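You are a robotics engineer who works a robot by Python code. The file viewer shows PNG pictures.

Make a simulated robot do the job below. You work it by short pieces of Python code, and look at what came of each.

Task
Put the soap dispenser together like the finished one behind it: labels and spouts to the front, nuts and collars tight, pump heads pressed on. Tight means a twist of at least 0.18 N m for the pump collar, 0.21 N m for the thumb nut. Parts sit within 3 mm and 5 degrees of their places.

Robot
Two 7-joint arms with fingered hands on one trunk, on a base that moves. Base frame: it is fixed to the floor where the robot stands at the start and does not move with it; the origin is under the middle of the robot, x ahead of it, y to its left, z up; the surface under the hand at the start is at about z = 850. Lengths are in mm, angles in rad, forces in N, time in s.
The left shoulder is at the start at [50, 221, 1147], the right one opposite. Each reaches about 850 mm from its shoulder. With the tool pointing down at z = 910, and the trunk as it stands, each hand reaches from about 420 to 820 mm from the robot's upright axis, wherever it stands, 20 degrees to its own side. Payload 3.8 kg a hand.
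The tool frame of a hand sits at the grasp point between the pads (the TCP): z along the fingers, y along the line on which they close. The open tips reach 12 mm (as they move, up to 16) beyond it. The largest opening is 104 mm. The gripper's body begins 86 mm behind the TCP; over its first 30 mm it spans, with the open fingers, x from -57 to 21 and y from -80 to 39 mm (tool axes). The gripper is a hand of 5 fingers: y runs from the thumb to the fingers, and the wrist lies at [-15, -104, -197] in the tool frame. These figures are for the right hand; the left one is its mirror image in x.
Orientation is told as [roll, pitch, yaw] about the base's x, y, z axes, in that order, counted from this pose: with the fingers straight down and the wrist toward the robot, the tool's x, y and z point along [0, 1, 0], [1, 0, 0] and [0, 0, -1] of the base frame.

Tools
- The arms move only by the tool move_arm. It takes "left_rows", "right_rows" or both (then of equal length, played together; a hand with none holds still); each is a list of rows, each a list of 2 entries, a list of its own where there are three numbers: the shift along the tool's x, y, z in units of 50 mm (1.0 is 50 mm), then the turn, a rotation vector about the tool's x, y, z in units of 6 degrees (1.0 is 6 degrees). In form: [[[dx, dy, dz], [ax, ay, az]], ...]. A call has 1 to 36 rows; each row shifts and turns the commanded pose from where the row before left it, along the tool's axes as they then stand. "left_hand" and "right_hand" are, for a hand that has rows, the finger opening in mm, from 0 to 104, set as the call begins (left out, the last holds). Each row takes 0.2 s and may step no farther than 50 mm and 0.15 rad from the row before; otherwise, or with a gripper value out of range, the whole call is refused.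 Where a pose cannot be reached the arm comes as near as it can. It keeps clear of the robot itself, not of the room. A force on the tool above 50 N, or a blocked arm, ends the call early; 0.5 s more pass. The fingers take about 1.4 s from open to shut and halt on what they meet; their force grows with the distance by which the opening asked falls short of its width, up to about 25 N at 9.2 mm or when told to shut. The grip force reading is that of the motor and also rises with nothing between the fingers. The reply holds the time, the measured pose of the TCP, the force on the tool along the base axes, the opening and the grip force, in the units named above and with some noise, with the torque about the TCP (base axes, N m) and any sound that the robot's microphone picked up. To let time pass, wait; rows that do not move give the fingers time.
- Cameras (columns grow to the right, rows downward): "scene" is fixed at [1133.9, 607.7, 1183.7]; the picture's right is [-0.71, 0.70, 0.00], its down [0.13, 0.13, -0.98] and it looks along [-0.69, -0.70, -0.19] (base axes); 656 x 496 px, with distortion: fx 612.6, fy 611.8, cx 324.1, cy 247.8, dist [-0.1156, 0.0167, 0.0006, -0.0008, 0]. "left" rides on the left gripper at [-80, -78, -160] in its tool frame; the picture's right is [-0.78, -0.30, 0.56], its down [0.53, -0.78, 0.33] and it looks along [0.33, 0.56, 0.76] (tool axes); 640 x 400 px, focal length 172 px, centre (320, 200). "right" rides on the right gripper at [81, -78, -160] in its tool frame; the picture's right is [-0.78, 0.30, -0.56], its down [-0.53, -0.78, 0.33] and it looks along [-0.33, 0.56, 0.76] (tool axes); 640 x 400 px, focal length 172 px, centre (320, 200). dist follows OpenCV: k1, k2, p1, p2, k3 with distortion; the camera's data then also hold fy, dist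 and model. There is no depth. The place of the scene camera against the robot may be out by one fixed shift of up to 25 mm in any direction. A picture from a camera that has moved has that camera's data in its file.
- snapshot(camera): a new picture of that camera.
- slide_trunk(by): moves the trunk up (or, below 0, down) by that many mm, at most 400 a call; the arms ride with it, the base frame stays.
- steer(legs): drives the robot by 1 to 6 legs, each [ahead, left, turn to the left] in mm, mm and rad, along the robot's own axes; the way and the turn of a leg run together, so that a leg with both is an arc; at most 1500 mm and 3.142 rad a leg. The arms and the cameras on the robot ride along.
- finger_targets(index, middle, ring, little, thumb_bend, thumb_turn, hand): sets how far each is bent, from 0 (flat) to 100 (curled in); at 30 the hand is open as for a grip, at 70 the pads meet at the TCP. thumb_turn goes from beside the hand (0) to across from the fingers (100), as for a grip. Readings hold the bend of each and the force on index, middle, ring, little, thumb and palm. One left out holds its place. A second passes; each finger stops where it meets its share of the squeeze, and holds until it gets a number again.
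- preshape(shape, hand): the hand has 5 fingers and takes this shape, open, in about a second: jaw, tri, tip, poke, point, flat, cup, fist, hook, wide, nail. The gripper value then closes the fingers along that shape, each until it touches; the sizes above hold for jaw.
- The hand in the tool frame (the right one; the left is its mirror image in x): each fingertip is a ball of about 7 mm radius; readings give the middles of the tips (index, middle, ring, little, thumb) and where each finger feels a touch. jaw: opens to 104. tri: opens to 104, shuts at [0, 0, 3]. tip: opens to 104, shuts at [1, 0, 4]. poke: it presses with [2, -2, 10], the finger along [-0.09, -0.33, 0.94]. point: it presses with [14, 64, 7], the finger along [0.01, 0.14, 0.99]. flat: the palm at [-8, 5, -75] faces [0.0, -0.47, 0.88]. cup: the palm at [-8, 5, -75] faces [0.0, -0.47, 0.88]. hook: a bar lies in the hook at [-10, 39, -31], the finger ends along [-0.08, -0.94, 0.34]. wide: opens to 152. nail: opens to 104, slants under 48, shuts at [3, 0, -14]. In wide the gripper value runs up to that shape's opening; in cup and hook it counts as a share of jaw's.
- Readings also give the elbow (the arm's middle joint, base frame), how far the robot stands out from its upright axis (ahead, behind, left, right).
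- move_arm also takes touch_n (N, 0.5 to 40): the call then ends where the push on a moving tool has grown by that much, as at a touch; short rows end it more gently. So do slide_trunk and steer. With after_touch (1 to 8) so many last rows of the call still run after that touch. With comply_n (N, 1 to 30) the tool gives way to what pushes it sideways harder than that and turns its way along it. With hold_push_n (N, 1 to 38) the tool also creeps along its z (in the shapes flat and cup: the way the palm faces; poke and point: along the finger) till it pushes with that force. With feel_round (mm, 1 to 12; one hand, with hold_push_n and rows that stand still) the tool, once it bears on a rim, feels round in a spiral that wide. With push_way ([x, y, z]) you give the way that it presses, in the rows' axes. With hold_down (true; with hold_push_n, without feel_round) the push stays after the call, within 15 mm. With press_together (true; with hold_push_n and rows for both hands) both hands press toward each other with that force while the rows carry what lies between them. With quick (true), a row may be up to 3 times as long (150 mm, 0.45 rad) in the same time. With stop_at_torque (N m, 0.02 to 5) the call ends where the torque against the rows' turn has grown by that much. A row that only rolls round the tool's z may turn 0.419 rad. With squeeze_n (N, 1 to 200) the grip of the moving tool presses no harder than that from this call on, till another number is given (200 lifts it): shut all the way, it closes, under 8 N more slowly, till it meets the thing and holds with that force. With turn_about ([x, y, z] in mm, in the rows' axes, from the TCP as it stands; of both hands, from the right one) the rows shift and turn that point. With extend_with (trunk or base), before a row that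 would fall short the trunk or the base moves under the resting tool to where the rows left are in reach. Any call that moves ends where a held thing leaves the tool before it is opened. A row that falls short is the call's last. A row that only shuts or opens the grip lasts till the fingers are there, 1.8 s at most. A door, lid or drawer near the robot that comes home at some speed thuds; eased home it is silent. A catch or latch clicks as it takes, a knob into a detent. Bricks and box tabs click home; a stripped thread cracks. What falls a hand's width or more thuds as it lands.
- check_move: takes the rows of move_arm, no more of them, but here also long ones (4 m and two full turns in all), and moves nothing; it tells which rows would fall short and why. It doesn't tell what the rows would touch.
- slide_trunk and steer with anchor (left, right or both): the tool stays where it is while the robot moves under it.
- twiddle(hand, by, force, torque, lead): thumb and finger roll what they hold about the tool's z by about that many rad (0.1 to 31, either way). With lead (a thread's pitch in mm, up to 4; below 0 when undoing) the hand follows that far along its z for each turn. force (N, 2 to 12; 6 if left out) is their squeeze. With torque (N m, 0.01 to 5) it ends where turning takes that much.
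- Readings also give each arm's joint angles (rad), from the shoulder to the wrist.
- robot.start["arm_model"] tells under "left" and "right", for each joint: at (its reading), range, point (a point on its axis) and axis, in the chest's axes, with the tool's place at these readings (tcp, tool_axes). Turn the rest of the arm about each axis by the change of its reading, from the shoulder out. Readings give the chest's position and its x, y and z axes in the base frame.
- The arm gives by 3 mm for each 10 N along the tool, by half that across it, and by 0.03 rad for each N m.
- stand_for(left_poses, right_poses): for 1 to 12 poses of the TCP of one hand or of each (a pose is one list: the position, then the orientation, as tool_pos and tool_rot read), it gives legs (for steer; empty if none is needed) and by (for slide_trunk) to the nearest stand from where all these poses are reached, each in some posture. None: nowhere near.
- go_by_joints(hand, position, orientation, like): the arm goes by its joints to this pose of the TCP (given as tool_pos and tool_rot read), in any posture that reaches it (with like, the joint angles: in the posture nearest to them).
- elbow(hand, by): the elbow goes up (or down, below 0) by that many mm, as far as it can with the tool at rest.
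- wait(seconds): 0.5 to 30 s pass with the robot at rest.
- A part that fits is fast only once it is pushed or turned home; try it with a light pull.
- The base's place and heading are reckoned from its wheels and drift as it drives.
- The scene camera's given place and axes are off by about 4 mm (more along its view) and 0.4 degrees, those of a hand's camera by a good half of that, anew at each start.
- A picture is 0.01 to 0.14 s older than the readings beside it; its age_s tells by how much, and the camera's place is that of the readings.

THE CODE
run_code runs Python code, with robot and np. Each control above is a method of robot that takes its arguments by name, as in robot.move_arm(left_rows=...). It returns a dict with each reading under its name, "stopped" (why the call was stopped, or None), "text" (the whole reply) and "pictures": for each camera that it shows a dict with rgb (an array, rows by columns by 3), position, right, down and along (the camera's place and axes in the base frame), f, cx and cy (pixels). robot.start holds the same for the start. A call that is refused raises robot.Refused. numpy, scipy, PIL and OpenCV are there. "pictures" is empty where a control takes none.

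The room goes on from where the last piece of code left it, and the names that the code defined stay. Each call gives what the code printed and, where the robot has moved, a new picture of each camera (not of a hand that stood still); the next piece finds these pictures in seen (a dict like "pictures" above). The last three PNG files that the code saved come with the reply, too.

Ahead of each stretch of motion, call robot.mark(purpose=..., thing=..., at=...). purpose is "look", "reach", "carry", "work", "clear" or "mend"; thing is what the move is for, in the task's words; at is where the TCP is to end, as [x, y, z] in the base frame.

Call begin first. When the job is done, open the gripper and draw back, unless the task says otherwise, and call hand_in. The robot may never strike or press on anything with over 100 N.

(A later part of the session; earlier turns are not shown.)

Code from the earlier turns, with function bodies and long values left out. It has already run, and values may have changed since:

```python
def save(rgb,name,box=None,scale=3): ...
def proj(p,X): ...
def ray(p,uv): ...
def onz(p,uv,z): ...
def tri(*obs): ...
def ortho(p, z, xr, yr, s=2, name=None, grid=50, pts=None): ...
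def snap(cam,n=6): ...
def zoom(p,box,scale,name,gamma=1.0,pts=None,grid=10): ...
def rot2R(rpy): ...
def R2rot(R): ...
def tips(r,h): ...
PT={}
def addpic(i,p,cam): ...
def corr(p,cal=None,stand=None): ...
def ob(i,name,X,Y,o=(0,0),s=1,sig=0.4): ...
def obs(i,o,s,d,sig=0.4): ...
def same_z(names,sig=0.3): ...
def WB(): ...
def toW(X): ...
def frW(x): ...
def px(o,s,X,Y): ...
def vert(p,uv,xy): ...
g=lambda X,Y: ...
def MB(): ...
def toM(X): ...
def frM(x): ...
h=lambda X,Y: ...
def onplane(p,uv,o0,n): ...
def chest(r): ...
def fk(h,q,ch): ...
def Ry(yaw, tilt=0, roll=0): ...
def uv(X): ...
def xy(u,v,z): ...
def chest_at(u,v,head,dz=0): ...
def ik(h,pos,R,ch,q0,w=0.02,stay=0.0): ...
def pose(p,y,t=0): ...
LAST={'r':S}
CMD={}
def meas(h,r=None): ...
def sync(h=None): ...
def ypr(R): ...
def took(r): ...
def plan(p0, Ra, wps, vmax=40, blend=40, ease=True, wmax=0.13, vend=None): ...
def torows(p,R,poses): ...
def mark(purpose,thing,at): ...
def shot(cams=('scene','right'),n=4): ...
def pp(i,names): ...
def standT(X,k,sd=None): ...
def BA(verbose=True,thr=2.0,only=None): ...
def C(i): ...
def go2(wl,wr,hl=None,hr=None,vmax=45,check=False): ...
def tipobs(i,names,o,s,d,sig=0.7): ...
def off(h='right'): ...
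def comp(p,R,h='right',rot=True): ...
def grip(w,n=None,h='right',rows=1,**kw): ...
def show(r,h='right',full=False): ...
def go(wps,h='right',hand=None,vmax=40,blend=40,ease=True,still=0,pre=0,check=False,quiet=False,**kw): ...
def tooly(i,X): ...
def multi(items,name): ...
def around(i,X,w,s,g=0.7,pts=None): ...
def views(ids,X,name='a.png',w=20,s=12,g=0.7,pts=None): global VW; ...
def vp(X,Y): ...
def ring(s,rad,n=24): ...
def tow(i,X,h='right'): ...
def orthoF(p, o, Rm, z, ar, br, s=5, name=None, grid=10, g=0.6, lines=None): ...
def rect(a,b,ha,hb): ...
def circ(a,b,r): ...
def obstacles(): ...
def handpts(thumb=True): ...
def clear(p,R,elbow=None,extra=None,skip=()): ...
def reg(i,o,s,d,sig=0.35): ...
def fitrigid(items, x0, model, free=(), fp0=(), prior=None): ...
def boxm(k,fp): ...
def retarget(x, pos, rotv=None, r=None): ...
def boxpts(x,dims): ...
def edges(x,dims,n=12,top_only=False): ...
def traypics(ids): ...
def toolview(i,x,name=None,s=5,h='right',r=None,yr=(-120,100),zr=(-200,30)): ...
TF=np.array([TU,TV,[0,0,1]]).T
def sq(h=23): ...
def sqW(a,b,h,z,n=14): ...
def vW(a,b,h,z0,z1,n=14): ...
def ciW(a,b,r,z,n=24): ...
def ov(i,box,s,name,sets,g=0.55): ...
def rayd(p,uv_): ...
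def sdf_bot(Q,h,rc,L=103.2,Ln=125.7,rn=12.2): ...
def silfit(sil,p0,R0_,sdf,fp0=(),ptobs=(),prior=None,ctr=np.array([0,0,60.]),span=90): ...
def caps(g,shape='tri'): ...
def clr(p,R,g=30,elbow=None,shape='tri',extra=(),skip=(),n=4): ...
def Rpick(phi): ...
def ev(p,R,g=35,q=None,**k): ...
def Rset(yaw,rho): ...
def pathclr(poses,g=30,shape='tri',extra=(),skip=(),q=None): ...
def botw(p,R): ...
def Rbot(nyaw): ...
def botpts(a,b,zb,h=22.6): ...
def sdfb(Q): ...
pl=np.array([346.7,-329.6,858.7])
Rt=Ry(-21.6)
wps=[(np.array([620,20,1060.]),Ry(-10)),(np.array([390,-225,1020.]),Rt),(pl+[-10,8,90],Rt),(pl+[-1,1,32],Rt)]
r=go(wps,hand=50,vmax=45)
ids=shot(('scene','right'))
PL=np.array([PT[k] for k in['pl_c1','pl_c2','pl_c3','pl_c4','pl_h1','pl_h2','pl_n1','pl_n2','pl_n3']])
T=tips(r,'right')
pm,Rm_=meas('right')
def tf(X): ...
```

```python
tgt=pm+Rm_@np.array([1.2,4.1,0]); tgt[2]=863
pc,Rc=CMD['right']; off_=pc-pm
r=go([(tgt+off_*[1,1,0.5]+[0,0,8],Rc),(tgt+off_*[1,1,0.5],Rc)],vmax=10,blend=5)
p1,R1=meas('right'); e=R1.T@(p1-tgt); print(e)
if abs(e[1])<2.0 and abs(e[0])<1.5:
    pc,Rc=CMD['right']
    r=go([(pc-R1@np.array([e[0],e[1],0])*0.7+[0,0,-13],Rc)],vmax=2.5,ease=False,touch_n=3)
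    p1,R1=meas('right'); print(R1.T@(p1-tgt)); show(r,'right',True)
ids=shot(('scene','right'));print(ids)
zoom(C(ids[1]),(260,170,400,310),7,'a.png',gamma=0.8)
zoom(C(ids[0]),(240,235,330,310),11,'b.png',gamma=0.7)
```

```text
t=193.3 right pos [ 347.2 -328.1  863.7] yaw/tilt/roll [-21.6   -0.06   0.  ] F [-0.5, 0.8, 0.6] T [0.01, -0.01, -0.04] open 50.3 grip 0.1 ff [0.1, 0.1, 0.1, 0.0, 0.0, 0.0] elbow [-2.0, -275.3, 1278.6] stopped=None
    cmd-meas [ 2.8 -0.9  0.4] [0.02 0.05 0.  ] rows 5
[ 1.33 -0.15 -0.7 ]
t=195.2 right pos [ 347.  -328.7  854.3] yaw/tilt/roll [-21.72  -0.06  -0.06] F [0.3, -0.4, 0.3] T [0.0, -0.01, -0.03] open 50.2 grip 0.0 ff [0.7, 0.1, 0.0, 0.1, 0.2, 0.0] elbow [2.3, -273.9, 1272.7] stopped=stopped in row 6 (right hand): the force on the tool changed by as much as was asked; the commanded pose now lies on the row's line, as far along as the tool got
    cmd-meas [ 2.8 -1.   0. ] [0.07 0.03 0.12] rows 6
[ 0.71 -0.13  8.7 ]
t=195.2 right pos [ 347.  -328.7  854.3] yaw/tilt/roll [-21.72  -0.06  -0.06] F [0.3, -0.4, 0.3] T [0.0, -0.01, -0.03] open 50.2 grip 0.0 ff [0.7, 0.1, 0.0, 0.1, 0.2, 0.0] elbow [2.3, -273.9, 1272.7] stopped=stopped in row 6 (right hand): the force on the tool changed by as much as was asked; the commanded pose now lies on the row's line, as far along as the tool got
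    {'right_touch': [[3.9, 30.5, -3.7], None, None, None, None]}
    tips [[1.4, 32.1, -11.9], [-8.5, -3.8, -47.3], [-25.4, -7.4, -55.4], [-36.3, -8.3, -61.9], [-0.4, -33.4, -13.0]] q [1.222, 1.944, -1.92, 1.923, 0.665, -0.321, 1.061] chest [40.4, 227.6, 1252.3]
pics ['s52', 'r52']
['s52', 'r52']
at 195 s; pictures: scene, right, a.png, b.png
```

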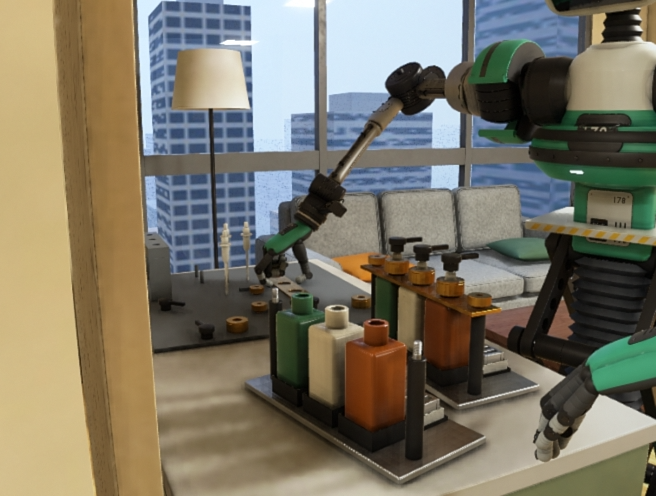

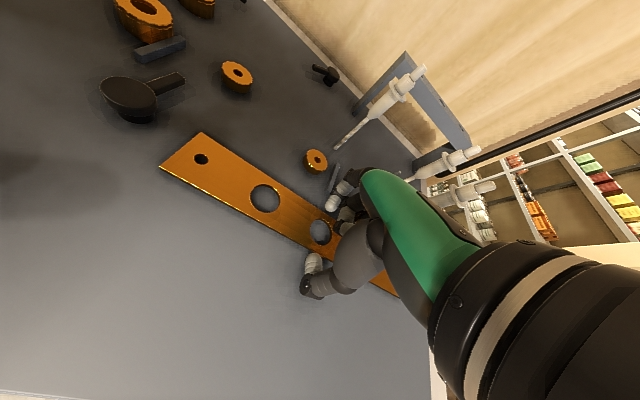

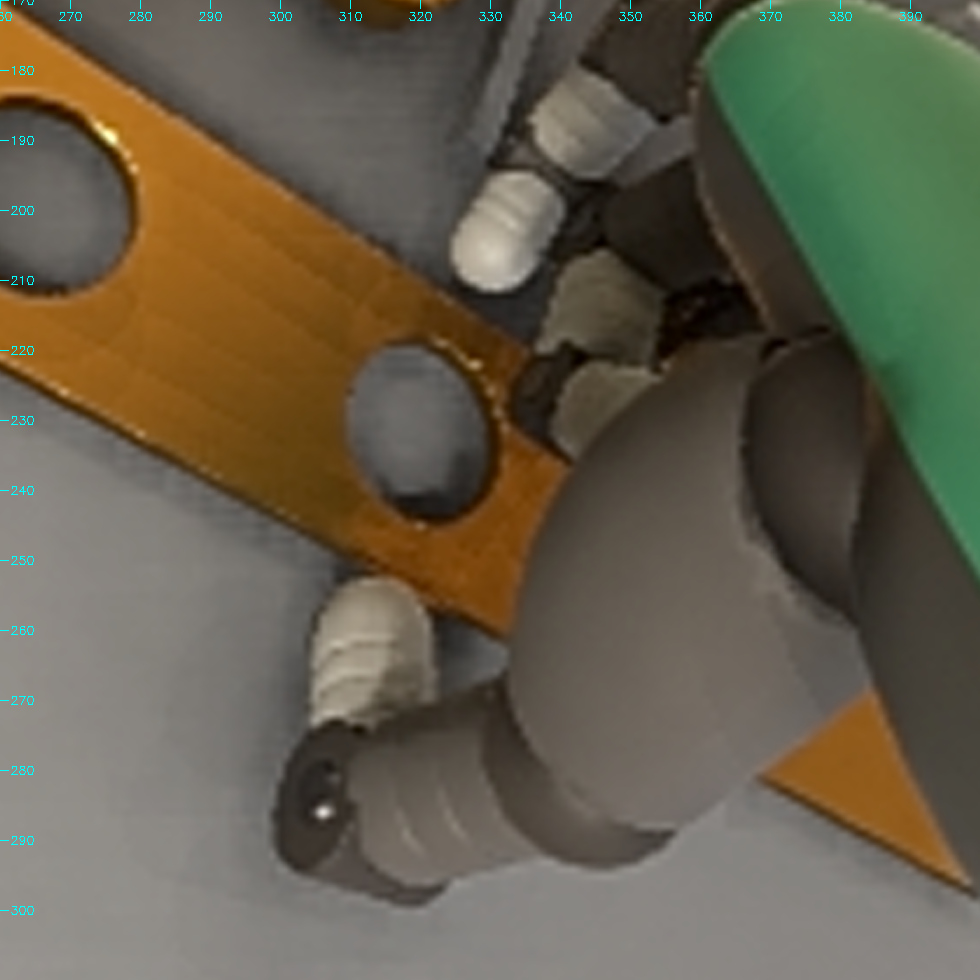

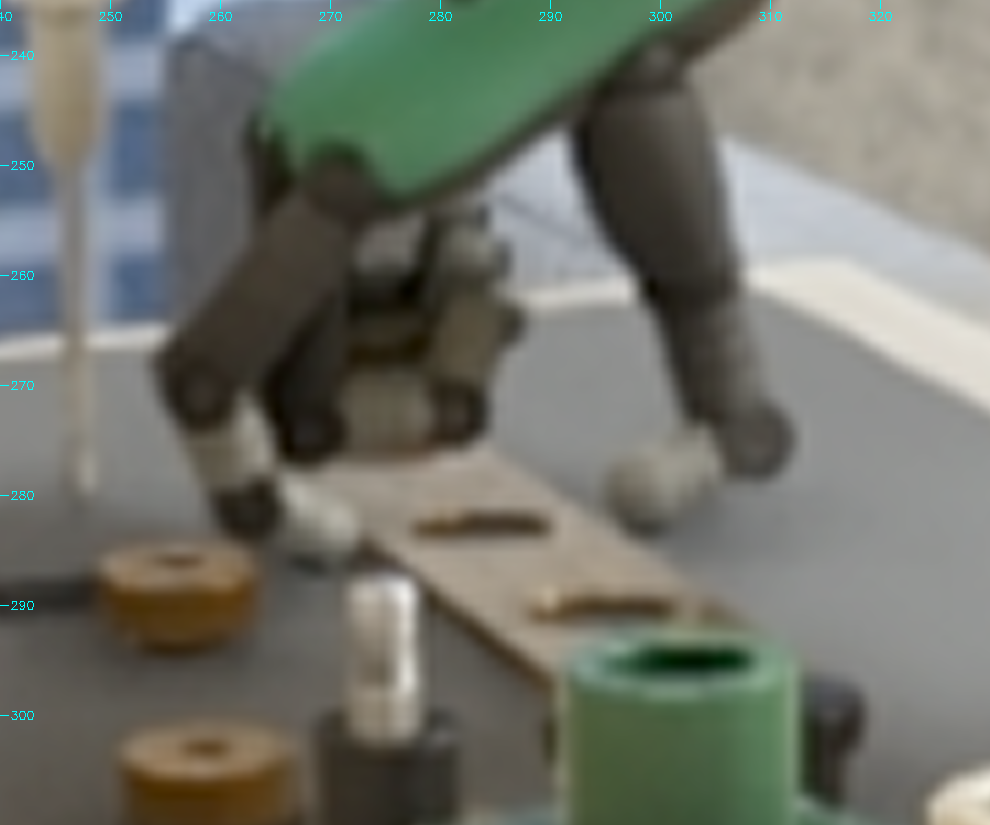

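```python
r=go([],hand=0,still=7,squeeze_n=10,hold_push_n=3); show(r,'right',True)
ids=shot(('scene','right'));print(ids)
zoom(C(ids[1]),(260,170,400,310),7,'a.png',gamma=0.8)
zoom(C(ids[0]),(240,235,330,310),11,'b.png',gamma=0.7)
```

```text
t=197.5 right pos [ 347.  -328.5  853.9] yaw/tilt/roll [-21.72  -0.06  -0.  ] F [-0.3, -1.1, 3.1] T [0.0, 0.04, -0.04] open 39.7 grip 10.5 ff [9.7, 0.0, 0.0, 0.0, 9.4, 0.1] elbow [0.2, -273.1, 1269.4] stopped=None
    {'right_mean force': [-0.56, -0.48, 3.26]}
    cmd-meas [0. 0. 0.] [0. 0. 0.] rows 7
t=197.5 right pos [ 347.  -328.5  853.9] yaw/tilt/roll [-21.72  -0.06  -0.  ] F [-0.3, -1.1, 3.1] T [0.0, 0.04, -0.04] open 39.7 grip 10.5 ff [9.7, 0.0, 0.0, 0.0, 9.4, 0.1] elbow [0.2, -273.1, 1269.4] stopped=None
    {'right_mean force': [-0.56, -0.48, 3.26], 'right_touch': [[-0.4, 22.0, -9.4], None, None, None, [-1.0, -21.8, -8.3]]}
    tips [[2.0, 25.9, -15.0], [-9.4, -2.1, -59.1], [-25.2, -5.7, -65.4], [-36.7, -5.3, -70.9], [1.7, -28.1, -14.6]] q [1.222, 1.943, -1.922, 1.922, 0.663, -0.321, 1.065] chest [39.9, 228.3, 1250.8]
pics ['s53', 'r53']
['s53', 'r53']
at 198 s; pictures: scene, right, a.png, b.png
```

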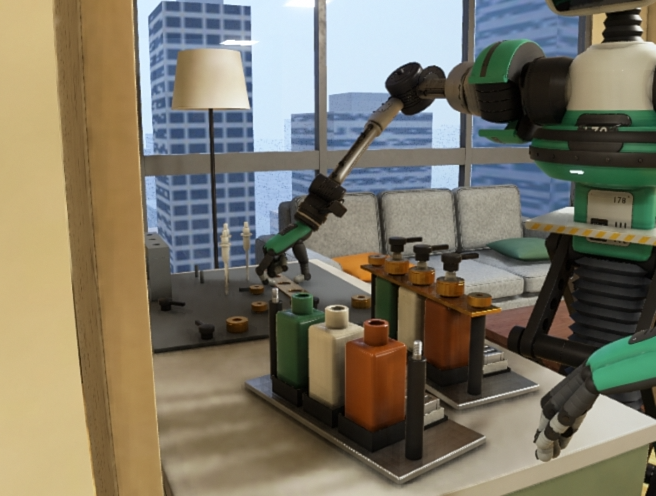

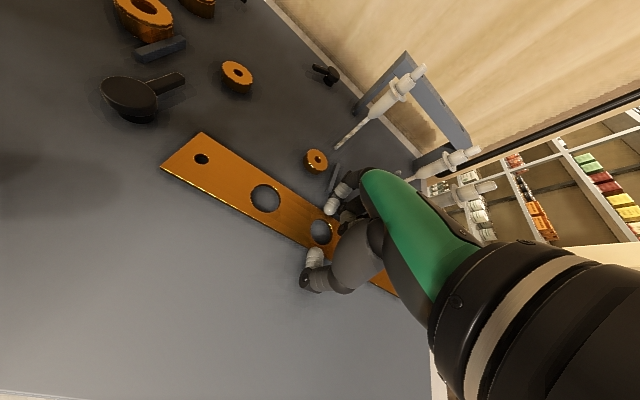

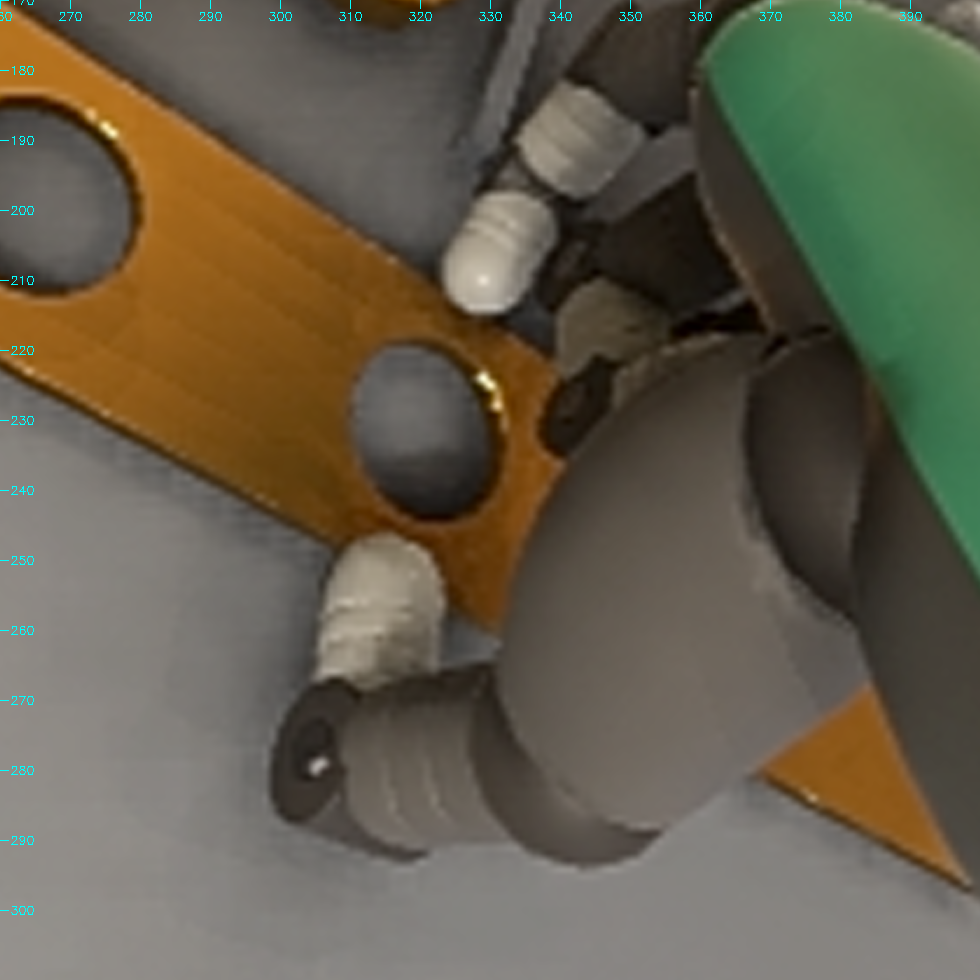

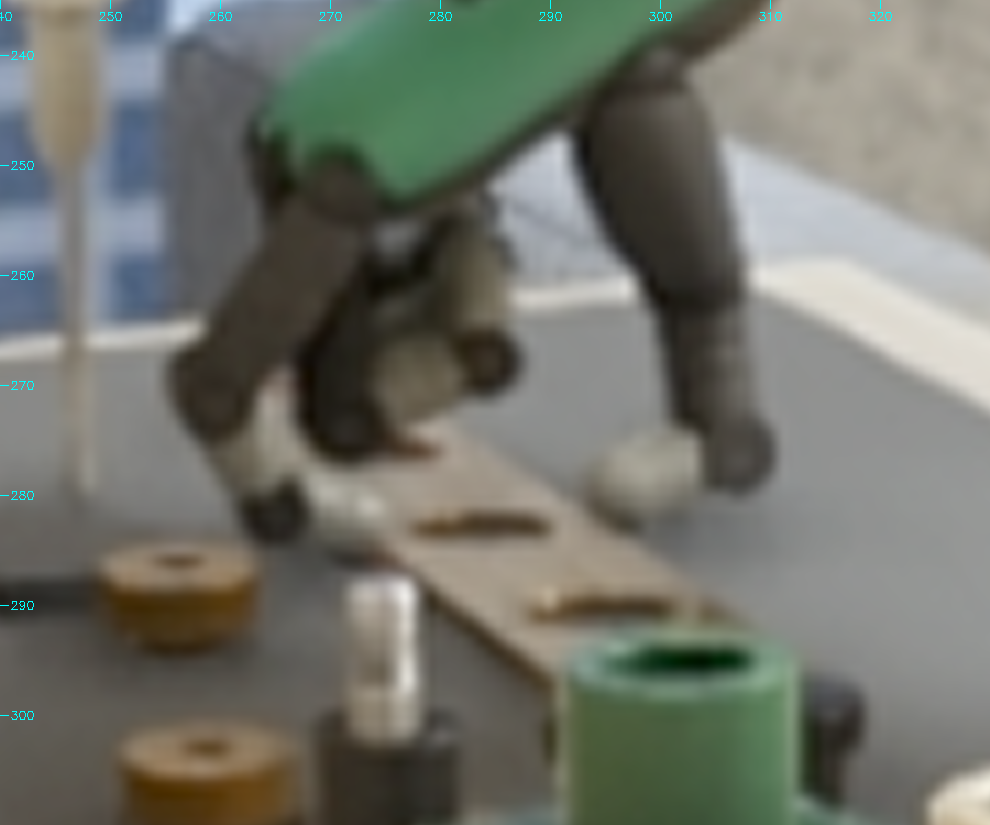

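```python
mark('carry','top plate',frW(np.array([0.3,0,101])))
pc,Rc=CMD['right']
r=go([(pc+[2,-0.7,13],Rc)],vmax=5,still=2); show(r,'right',True)
ids=shot(('scene','right'));print(ids)
zoom(C(ids[1]),(150,120,410,310),4,'a.png',gamma=0.8)
zoom(C(ids[0]),(240,235,330,310),11,'b.png',gamma=0.7)
```

```text
t=198.9 right pos [ 349.8 -328.4  863.1] yaw/tilt/roll [-21.72  -0.06  -0.  ] F [-0.6, -1.2, 0.4] T [-0.01, 0.02, 0.0] open 19.4 grip 0.0 ff [0.1, 0.0, 0.0, 0.0, 0.1, 0.0] elbow [0.9, -276.1, 1274.6] stopped=stopped in row 5 (right hand): the held thing left the tool; the commanded pose is now the measured one
    cmd-meas [-1.4 -0.6  0.2] [-0. -0.  0.] rows 7
t=198.9 right pos [ 349.8 -328.4  863.1] yaw/tilt/roll [-21.72  -0.06  -0.  ] F [-0.6, -1.2, 0.4] T [-0.01, 0.02, 0.0] open 19.4 grip 0.0 ff [0.1, 0.0, 0.0, 0.0, 0.1, 0.0] elbow [0.9, -276.1, 1274.6] stopped=stopped in row 5 (right hand): the held thing left the tool; the commanded pose is now the measured one
    tips [[2.8, 15.4, -13.9], [-9.2, -4.2, -48.2], [-24.9, -6.9, -55.3], [-36.4, -8.2, -62.5], [2.9, -19.0, -14.9]] q [1.187, 1.957, -1.871, 1.939, 0.712, -0.33, 1.026] chest [40.2, 227.8, 1250.8]
pics ['s54', 'r54']
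['s54', 'r54']
at 199 s; pictures: scene, right, a.png, b.png
```

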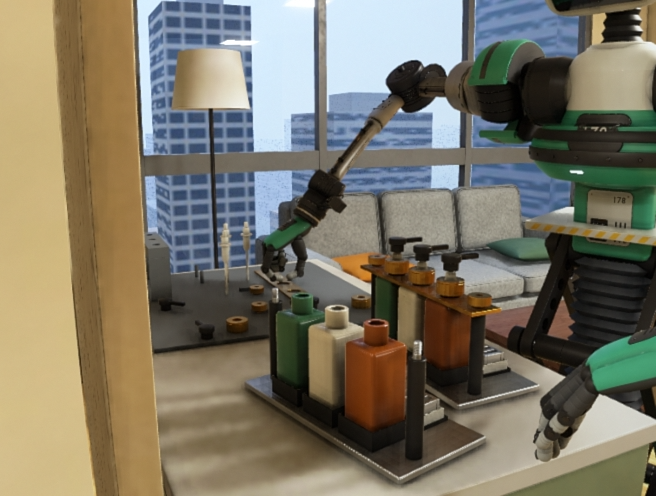

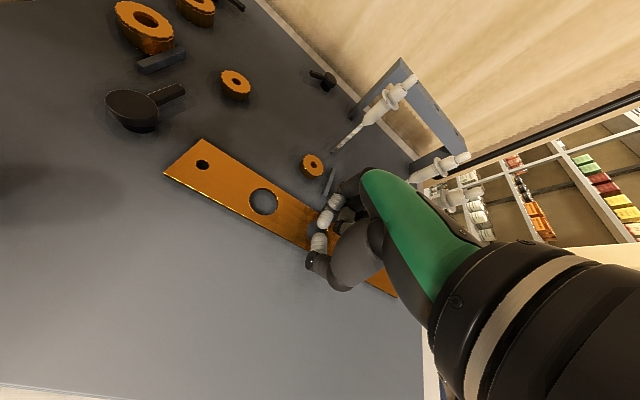

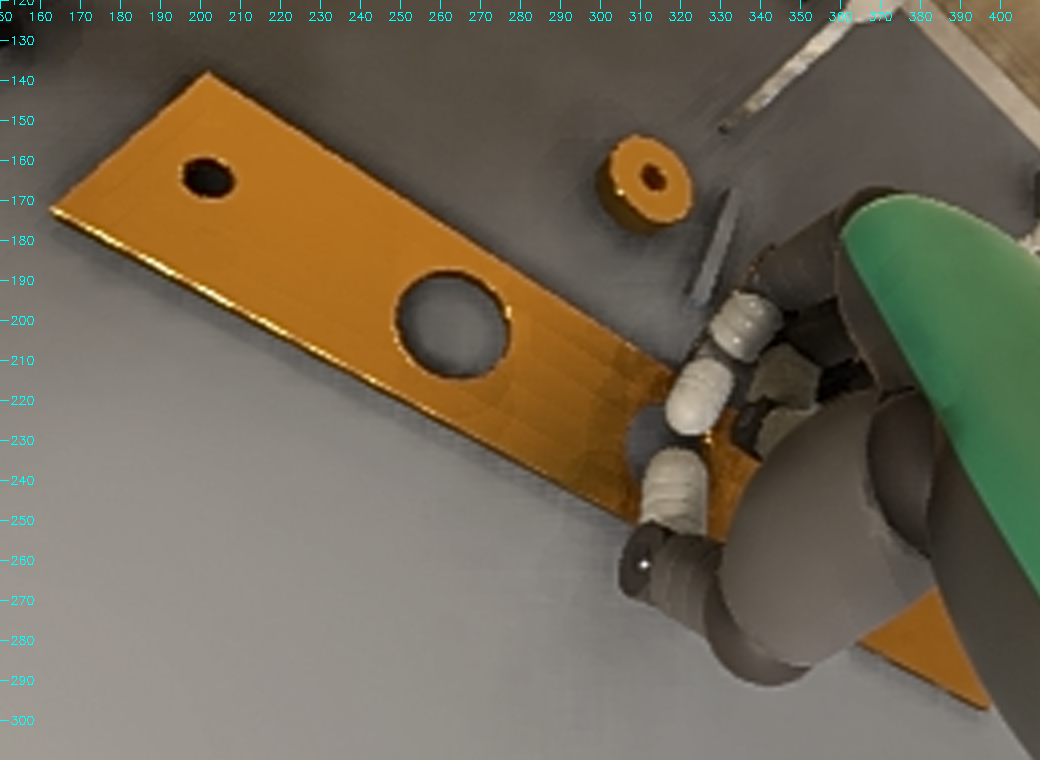

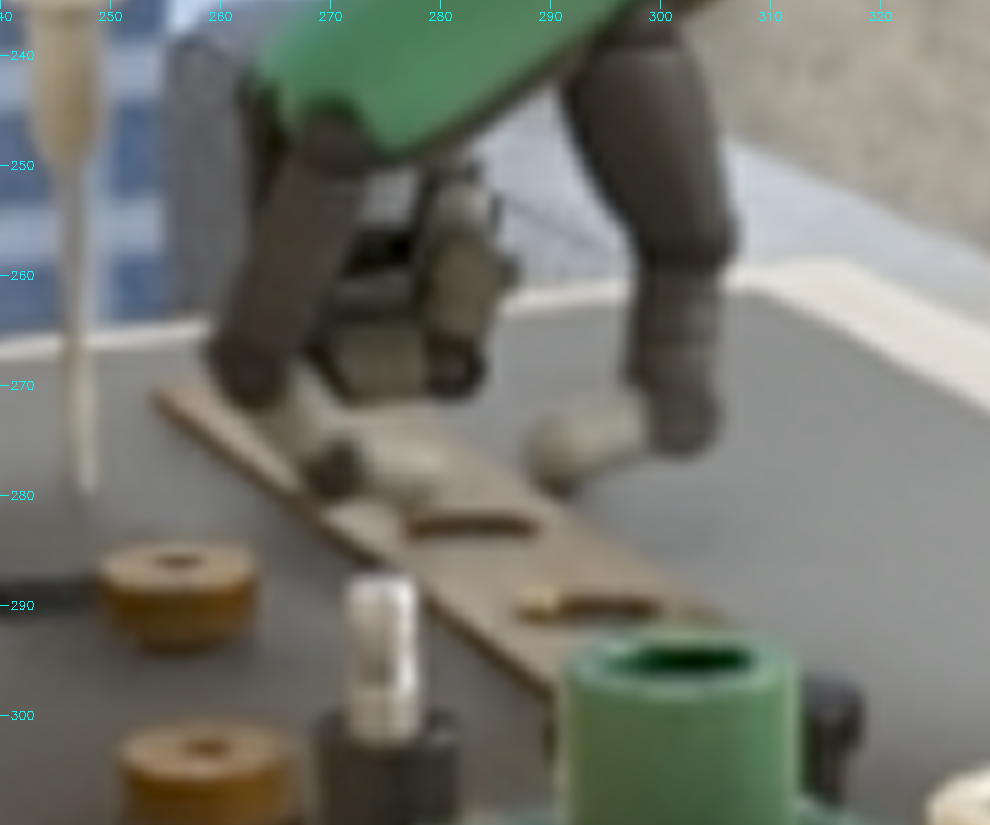

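```python
print(TF, type(TF))
for i,nm in(('r37','a.png'),('r51','b.png'),('s54','c.png')):
    orthoF(C(i),np.zeros(3),TF,858.7,(200,800),(-750,200),1,nm,grid=50,g=0.8)
```

```text
[[ 0.93  0.36  0.  ]
 [-0.36  0.93  0.  ]
 [ 0.    0.    1.  ]] <class 'numpy.ndarray'>
at 199 s; pictures: a.png, b.png, c.png
```

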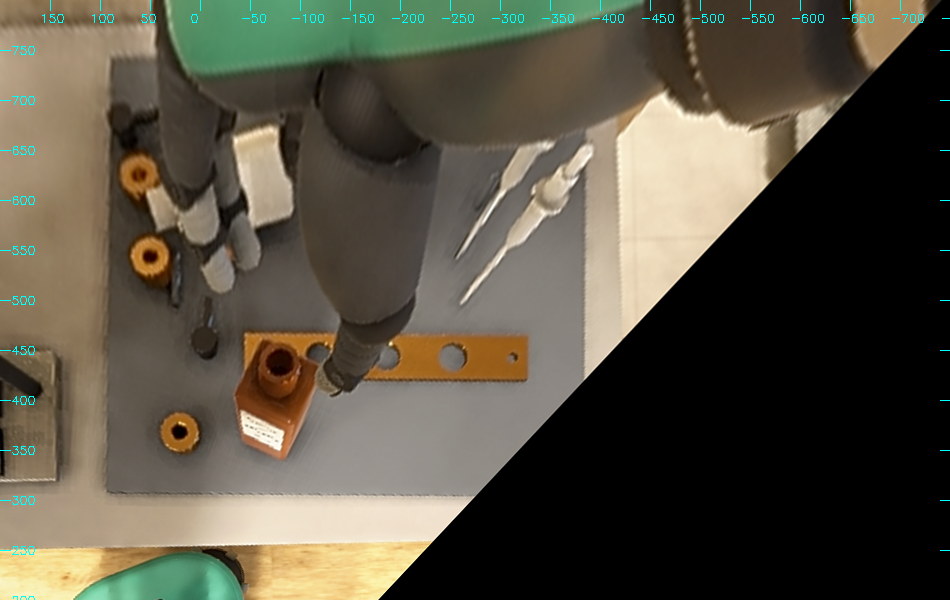

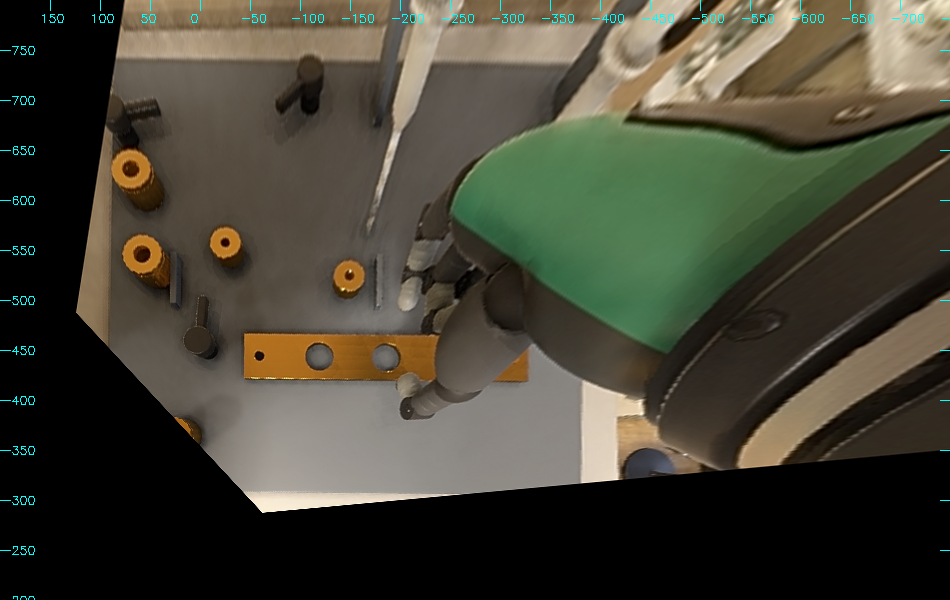

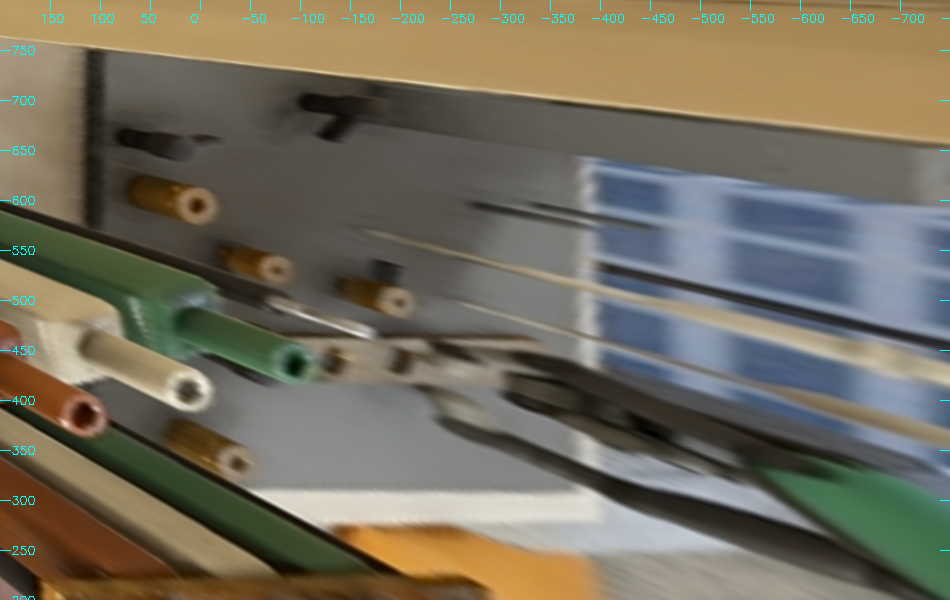

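```python
ch=chest(LAST['r']); q0=np.array(LAST['r']['right_joint angles'])
cor=np.array([308,-383.])
for th in(35,45,50):
    p=xy(cor[0]+9,cor[1]+6,864); R=Ry(-21-th)
    q_,t=ev(p,R,30); print(th,np.round(p),q_.round(2),t)
    q_,t=ev(p+[0,0,40],R,30); print('   up',q_.round(2),t)
pc,Rc=CMD['right']
p=xy(317,-377,864)
wps=[(xy(400,-190,866),Ry(-26)),(xy(345,-300,866),Ry(-55)),(p,Ry(-68)),(p+[0,0,40],Ry(-68))]
poses=go(wps,check=True,vmax=30)
print(robot.stand_for(right_poses=[list(p)+[0,0,np.radians(-68)]]))
```

```text
35 [ 161. -465.  864.] [ 1.01  2.19 -2.    1.78  0.29 -0.2   1.84] (0.1, 0.02, 'mg', 0.37, 1, 'elb', array([ -50., -246., 1324.]), [('mat', -6), ('pump3', 168), ('pump2', 205), ('pump1', 251)])
   up [ 0.86  2.27 -1.86  1.85  0.47 -0.16  1.72] (0.1, 0.02, 'mg', 0.29, 1, 'elb', array([ -48., -234., 1358.]), [('mat', 34), ('pump3', 169), ('pump2', 205), ('pump1', 261)])
45 [ 161. -465.  864.] [ 0.92  2.17 -1.94  1.82  0.32 -0.33  2.01] (0.1, 0.02, 'mg', 0.4, 1, 'elb', array([ -35., -251., 1332.]), [('mat', -6), ('pump3', 147), ('pump2', 191), ('pump1', 231)])
   up [ 0.8   2.26 -1.81  1.89  0.48 -0.3   1.89] (0.1, 0.02, 'mg', 0.31, 1, 'elb', array([ -37., -237., 1363.]), [('mat', 34), ('pump3', 162), ('pump2', 203), ('pump1', 241)])
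50 [ 161. -465.  864.] [ 0.87  2.15 -1.9   1.84  0.37 -0.4   2.06] (0.1, 0.02, 'mg', 0.42, 1, 'elb', array([ -27., -253., 1334.]), [('mat', -6), ('pump3', 137), ('pump2', 181), ('pump1', 221)])
   up [ 0.78  2.25 -1.78  1.91  0.53 -0.37  1.94] (0.1, 0.02, 'mg', 0.32, 1, 'elb', array([ -32., -239., 1365.]), [('mat', 34), ('pump3', 153), ('pump2', 193), ('pump1', 232)])
11 every row is in reach
{'stopped': None, 'text': 'legs: []\nby: 0.0', 'legs': [], 'by': 0.0, 'pictures': {}}
at 199 s; pictures: scene
```

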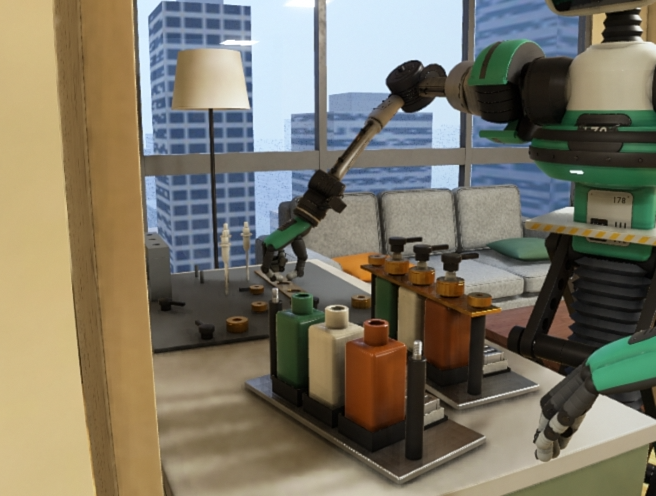

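```python
W_={}
for nme,P_ in [('c1',(208,70)),('c2',(50,207)),('h1',(208,177)),('n1',(452,324)),('c4',(990,707))]:
    W_[nme]=onz(C('r54'),px((150,120),4,*P_),863); print(nme,np.round(uv(W_[nme]),1))
d=W_['c2']-W_['c4']; d/=np.linalg.norm(d); yawP=np.degrees(np.arctan2(d[1],d[0]))-90
nrm=np.array([d[1],-d[0],0]); ctr=0.5*((W_['n1']-66*d)+(0.5*(W_['c2']+W_['c4'])+22*nrm)); print(yawP,ctr,W_['n1']-66*d)
mark('mend','top plate',[ctr[0],ctr[1],870])
pc,Rc=CMD['right']
Rt=Ry(yawP,-1.2)
r=go([(np.array([ctr[0]+1,ctr[1]+1,897.]),Rt)],vmax=20,hand=50)
r=took(robot.preshape(shape='tri',hand='right'))
tgt=np.array([ctr[0],ctr[1],878.])+Rt[:,1]*0.8
r=go([(tgt+[2.8,-0.5,1],Rt)],hand=56,pre=2,vmax=10); show(r,'right',True)
print(Rt.T@(meas('right')[0]-tgt))
ids=shot(('scene','right'));print(ids)
zoom(C(ids[1]),(150,120,410,310),4,'a.png',gamma=0.8)
zoom(C(ids[0]),(240,235,330,310),11,'b.png',gamma=0.7)
```

```text
c1 [467.  -44.8 863. ]
c2 [423.2 -44.6 863. ]
h1 [444.7 -59.5 863. ]
n1 [ 443.7 -117.5  863. ]
c4 [ 422.7 -321.7  863. ]
-21.08595062256431 [ 349.21 -330.28  863.  ] [ 348.53 -330.18  863.  ]
t=200.8 right pos [ 350.8 -330.4  896.8] yaw/tilt/roll [-21.2   -1.32   0.06] F [-0.2, 0.8, 0.1] T [0.01, 0.02, 0.01] open 50.4 grip 0.0 ff [0.0, 0.0, 0.0, 0.0, 0.0, 0.0] elbow [-9.9, -265.5, 1295.4] stopped=None
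    cmd-meas [-0.6  1.1  0.2] [-0.01  0.13  0.11] rows 4
t=204.2 right pos [ 353.2 -331.1  878.4] yaw/tilt/roll [-21.26  -1.26   0.11] F [0.3, -0.4, -0.3] T [0.0, 0.0, 0.04] open 55.9 grip 0.1 ff [0.0, 0.0, 0.1, 0.1, 0.0, 0.0] elbow [-1.8, -268.6, 1284.2] stopped=None
    cmd-meas [-0.4  0.   0.6] [-0.08  0.1   0.17] rows 6
t=204.2 right pos [ 353.2 -331.1  878.4] yaw/tilt/roll [-21.26  -1.26   0.11] F [0.3, -0.4, -0.3] T [0.0, 0.0, 0.04] open 55.9 grip 0.1 ff [0.0, 0.0, 0.1, 0.1, 0.0, 0.0] elbow [-1.8, -268.6, 1284.2] stopped=None
    tips [[9.2, 34.8, 4.0], [-9.4, 35.3, 4.2], [-24.9, -6.9, -55.3], [-36.5, -8.2, -61.1], [-0.4, -35.9, 2.5]] q [1.148, 1.981, -1.808, 1.957, 0.759, -0.321, 0.984] chest [40.2, 227.9, 1250.8]
[ 0.67  3.23 -0.32]
pics ['s55', 'r55']
['s55', 'r55']
at 204 s; pictures: scene, right, a.png, b.png
```

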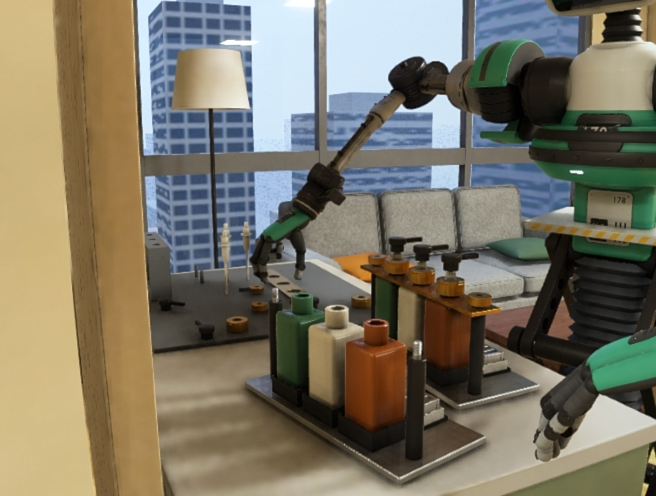

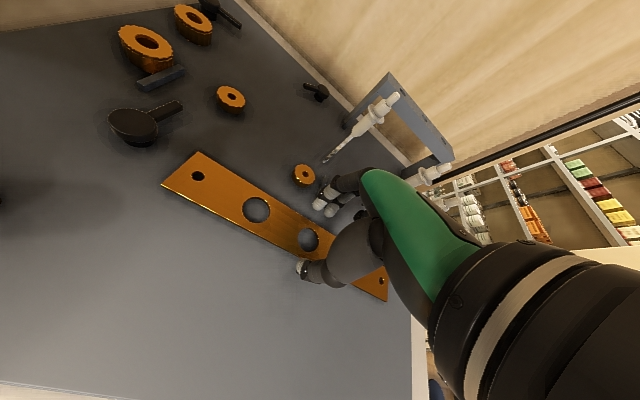

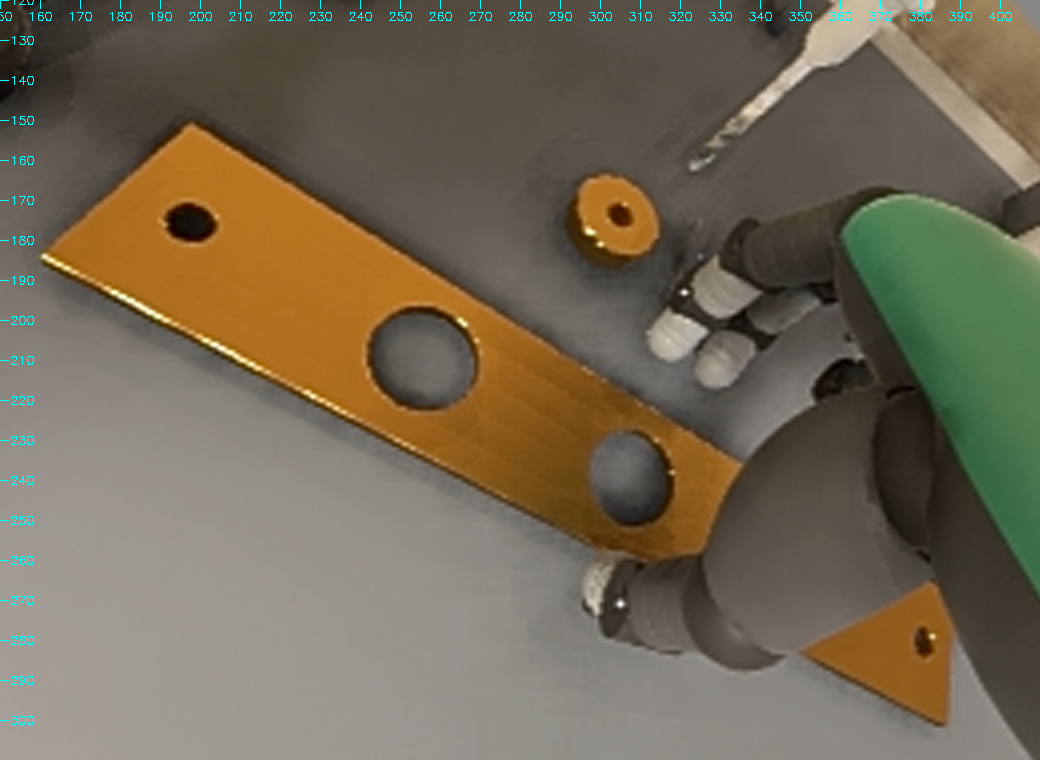

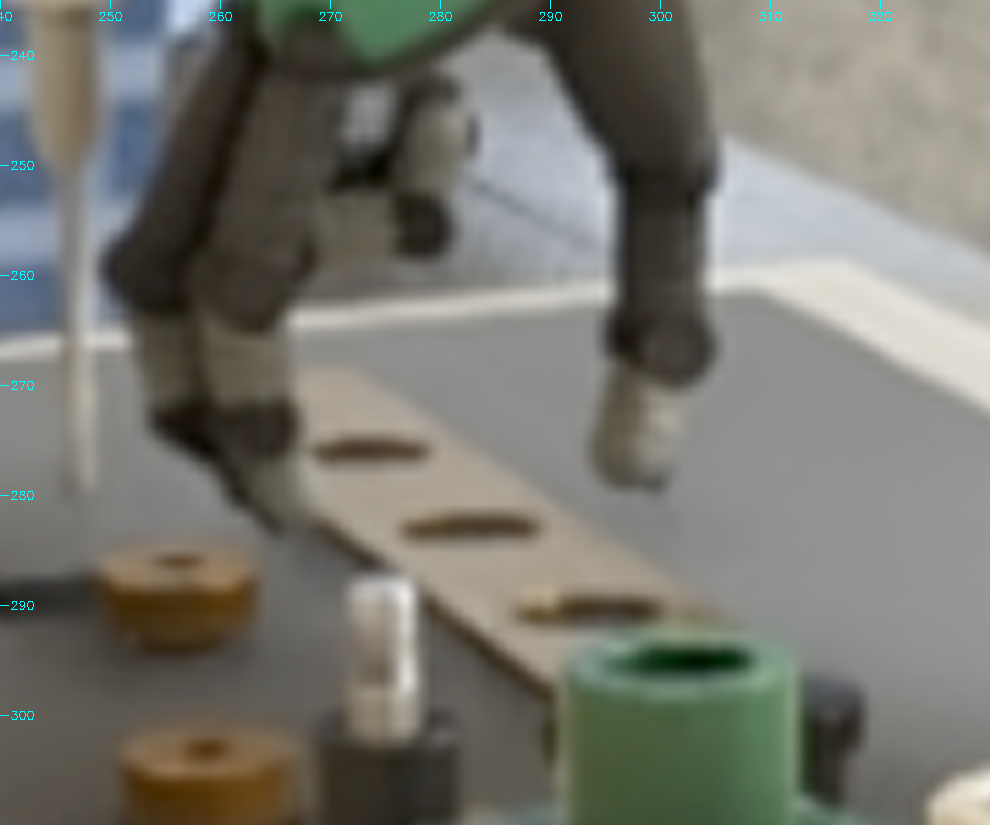

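```python
pm,Rm_=meas('right')
for nme,P_ in [('h1',(191,221)),('n1',(423,358)),('n2',(632,478)),('h2',(925,641)),('c1',(192,121)),('c2',(40,257)),('c4',(946,725))]:
    W_[nme]=onz(C('r55'),px((150,120),4,*P_),863); print(nme,np.round(uv(W_[nme]),1),tf(W_[nme]))
c=tf(W_['n2']); 
pc,Rc=CMD['right']
d=Rm_@np.array([c[0],c[1]+0.9,0]); d[2]=0; print(d)
r=go([(pc+d+[0,0,-3],Rc),(pc+d+[0,0,-13],Rc)],vmax=3,blend=1,ease=False,touch_n=5); show(r,'right',True)
p1,_=meas('right'); print(Rm_.T@(p1-pm))
r=go([],still=3,hold_push_n=8)
r=go([],hand=0,still=6,squeeze_n=12,hold_push_n=8); show(r,'right',True)
ids=shot(('scene','right'));print(ids)
zoom(C(ids[1]),(150,120,410,310),4,'a.png',gamma=0.8)
zoom(C(ids[0]),(240,235,330,310),11,'b.png',gamma=0.7)
```

```text
h1 [444.5 -60.6 863. ] [122.   -4.8  15.5]
n1 [ 443.2 -118.9  863. ] [63.7 -5.8 15.4]
n2 [ 442.6 -184.6  863. ] [-2.  -6.  15.3]
h2 [ 443.1 -309.8  863. ] [-127.2   -4.9   15. ]
c1 [466.4 -46.1 863. ] [136.6  17.1  16.1]
c2 [422.1 -46.2 863. ] [136.3 -27.2  15.1]
c4 [ 421.  -322.9  863. ] [-140.4  -26.9   14.5]
[-5.48 -0.02  0.  ]
t=206.0 right pos [ 348.  -329.   871.1] yaw/tilt/roll [-21.2   -0.92   0.17] F [0.2, -0.1, 2.1] T [0.04, 0.09, -0.03] open 56.6 grip 0.0 ff [0.1, 0.0, 0.0, 0.1, 1.8, 0.0] elbow [-6.1, -270.6, 1280.0] stopped=stopped in row 6 (right hand): the force on the tool changed by as much as was asked; the commanded pose now lies on the row's line, as far along as the tool got
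    cmd-meas [-0.7 -2.1  0. ] [-0.26 -0.2   0.11] rows 6
t=206.0 right pos [ 348.  -329.   871.1] yaw/tilt/roll [-21.2   -0.92   0.17] F [0.2, -0.1, 2.1] T [0.04, 0.09, -0.03] open 56.6 grip 0.0 ff [0.1, 0.0, 0.0, 0.1, 1.8, 0.0] elbow [-6.1, -270.6, 1280.0] stopped=stopped in row 6 (right hand): the force on the tool changed by as much as was asked; the commanded pose now lies on the row's line, as far along as the tool got
    {'right_touch': [None, None, None, None, [3.3, -41.3, 11.7]]}
    tips [[9.2, 34.8, 4.0], [-9.4, 35.3, 4.2], [-24.9, -6.9, -55.3], [-36.5, -8.2, -61.1], [0.8, -37.6, 3.6]] q [1.168, 1.979, -1.847, 1.953, 0.714, -0.312, 1.018] chest [40.1, 227.9, 1250.8]
[ 0.06 -5.77  7.18]
t=207.0 right pos [ 347.7 -329.9  870.3] yaw/tilt/roll [-21.08  -0.92   0.17] F [-1.3, -0.7, 9.3] T [0.14, 0.36, 0.05] open 56.0 grip 0.1 ff [0.0, 0.1, 0.1, 0.1, 9.2, 0.0] elbow [-4.8, -271.6, 1280.3] stopped=None
    {'right_mean force': [-0.74, -0.46, 5.33]}
    cmd-meas [0. 0. 0.] [0. 0. 0.] rows 3
t=210.4 right pos [ 347.3 -330.6  870.7] yaw/tilt/roll [-20.97  -1.55   0.06] F [0.4, 0.8, 7.9] T [0.03, 0.04, -0.04] open 37.0 grip 5.2 ff [1.9, 3.3, 0.0, 0.0, 7.0, 0.1] elbow [-8.7, -270.3, 1282.4] stopped=None
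    {'right_mean force': [-0.64, 0.84, 7.42]}
    cmd-meas [0. 0. 0.] [0. 0. 0.] rows 6
t=210.4 right pos [ 347.3 -330.6  870.7] yaw/tilt/roll [-20.97  -1.55   0.06] F [0.4, 0.8, 7.9] T [0.03, 0.04, -0.04] open 37.0 grip 5.2 ff [1.9, 3.3, 0.0, 0.0, 7.0, 0.1] elbow [-8.7, -270.3, 1282.4] stopped=None
    {'right_mean force': [-0.64, 0.84, 7.42], 'right_touch': [[7.6, 20.9, 7.4], [-8.4, 21.0, 8.4], None, None, [0.9, -24.7, 8.7]]}
    tips [[8.0, 25.1, 3.6], [-8.4, 24.7, 4.1], [-25.3, -5.5, -59.4], [-36.5, -7.3, -66.3], [-0.3, -27.1, 3.0]] q [1.182, 1.981, -1.861, 1.951, 0.693, -0.307, 1.031] chest [39.2, 228.7, 1251.2]
pics ['s56', 'r56']
['s56', 'r56']
at 210 s; pictures: scene, right, a.png, b.png
```

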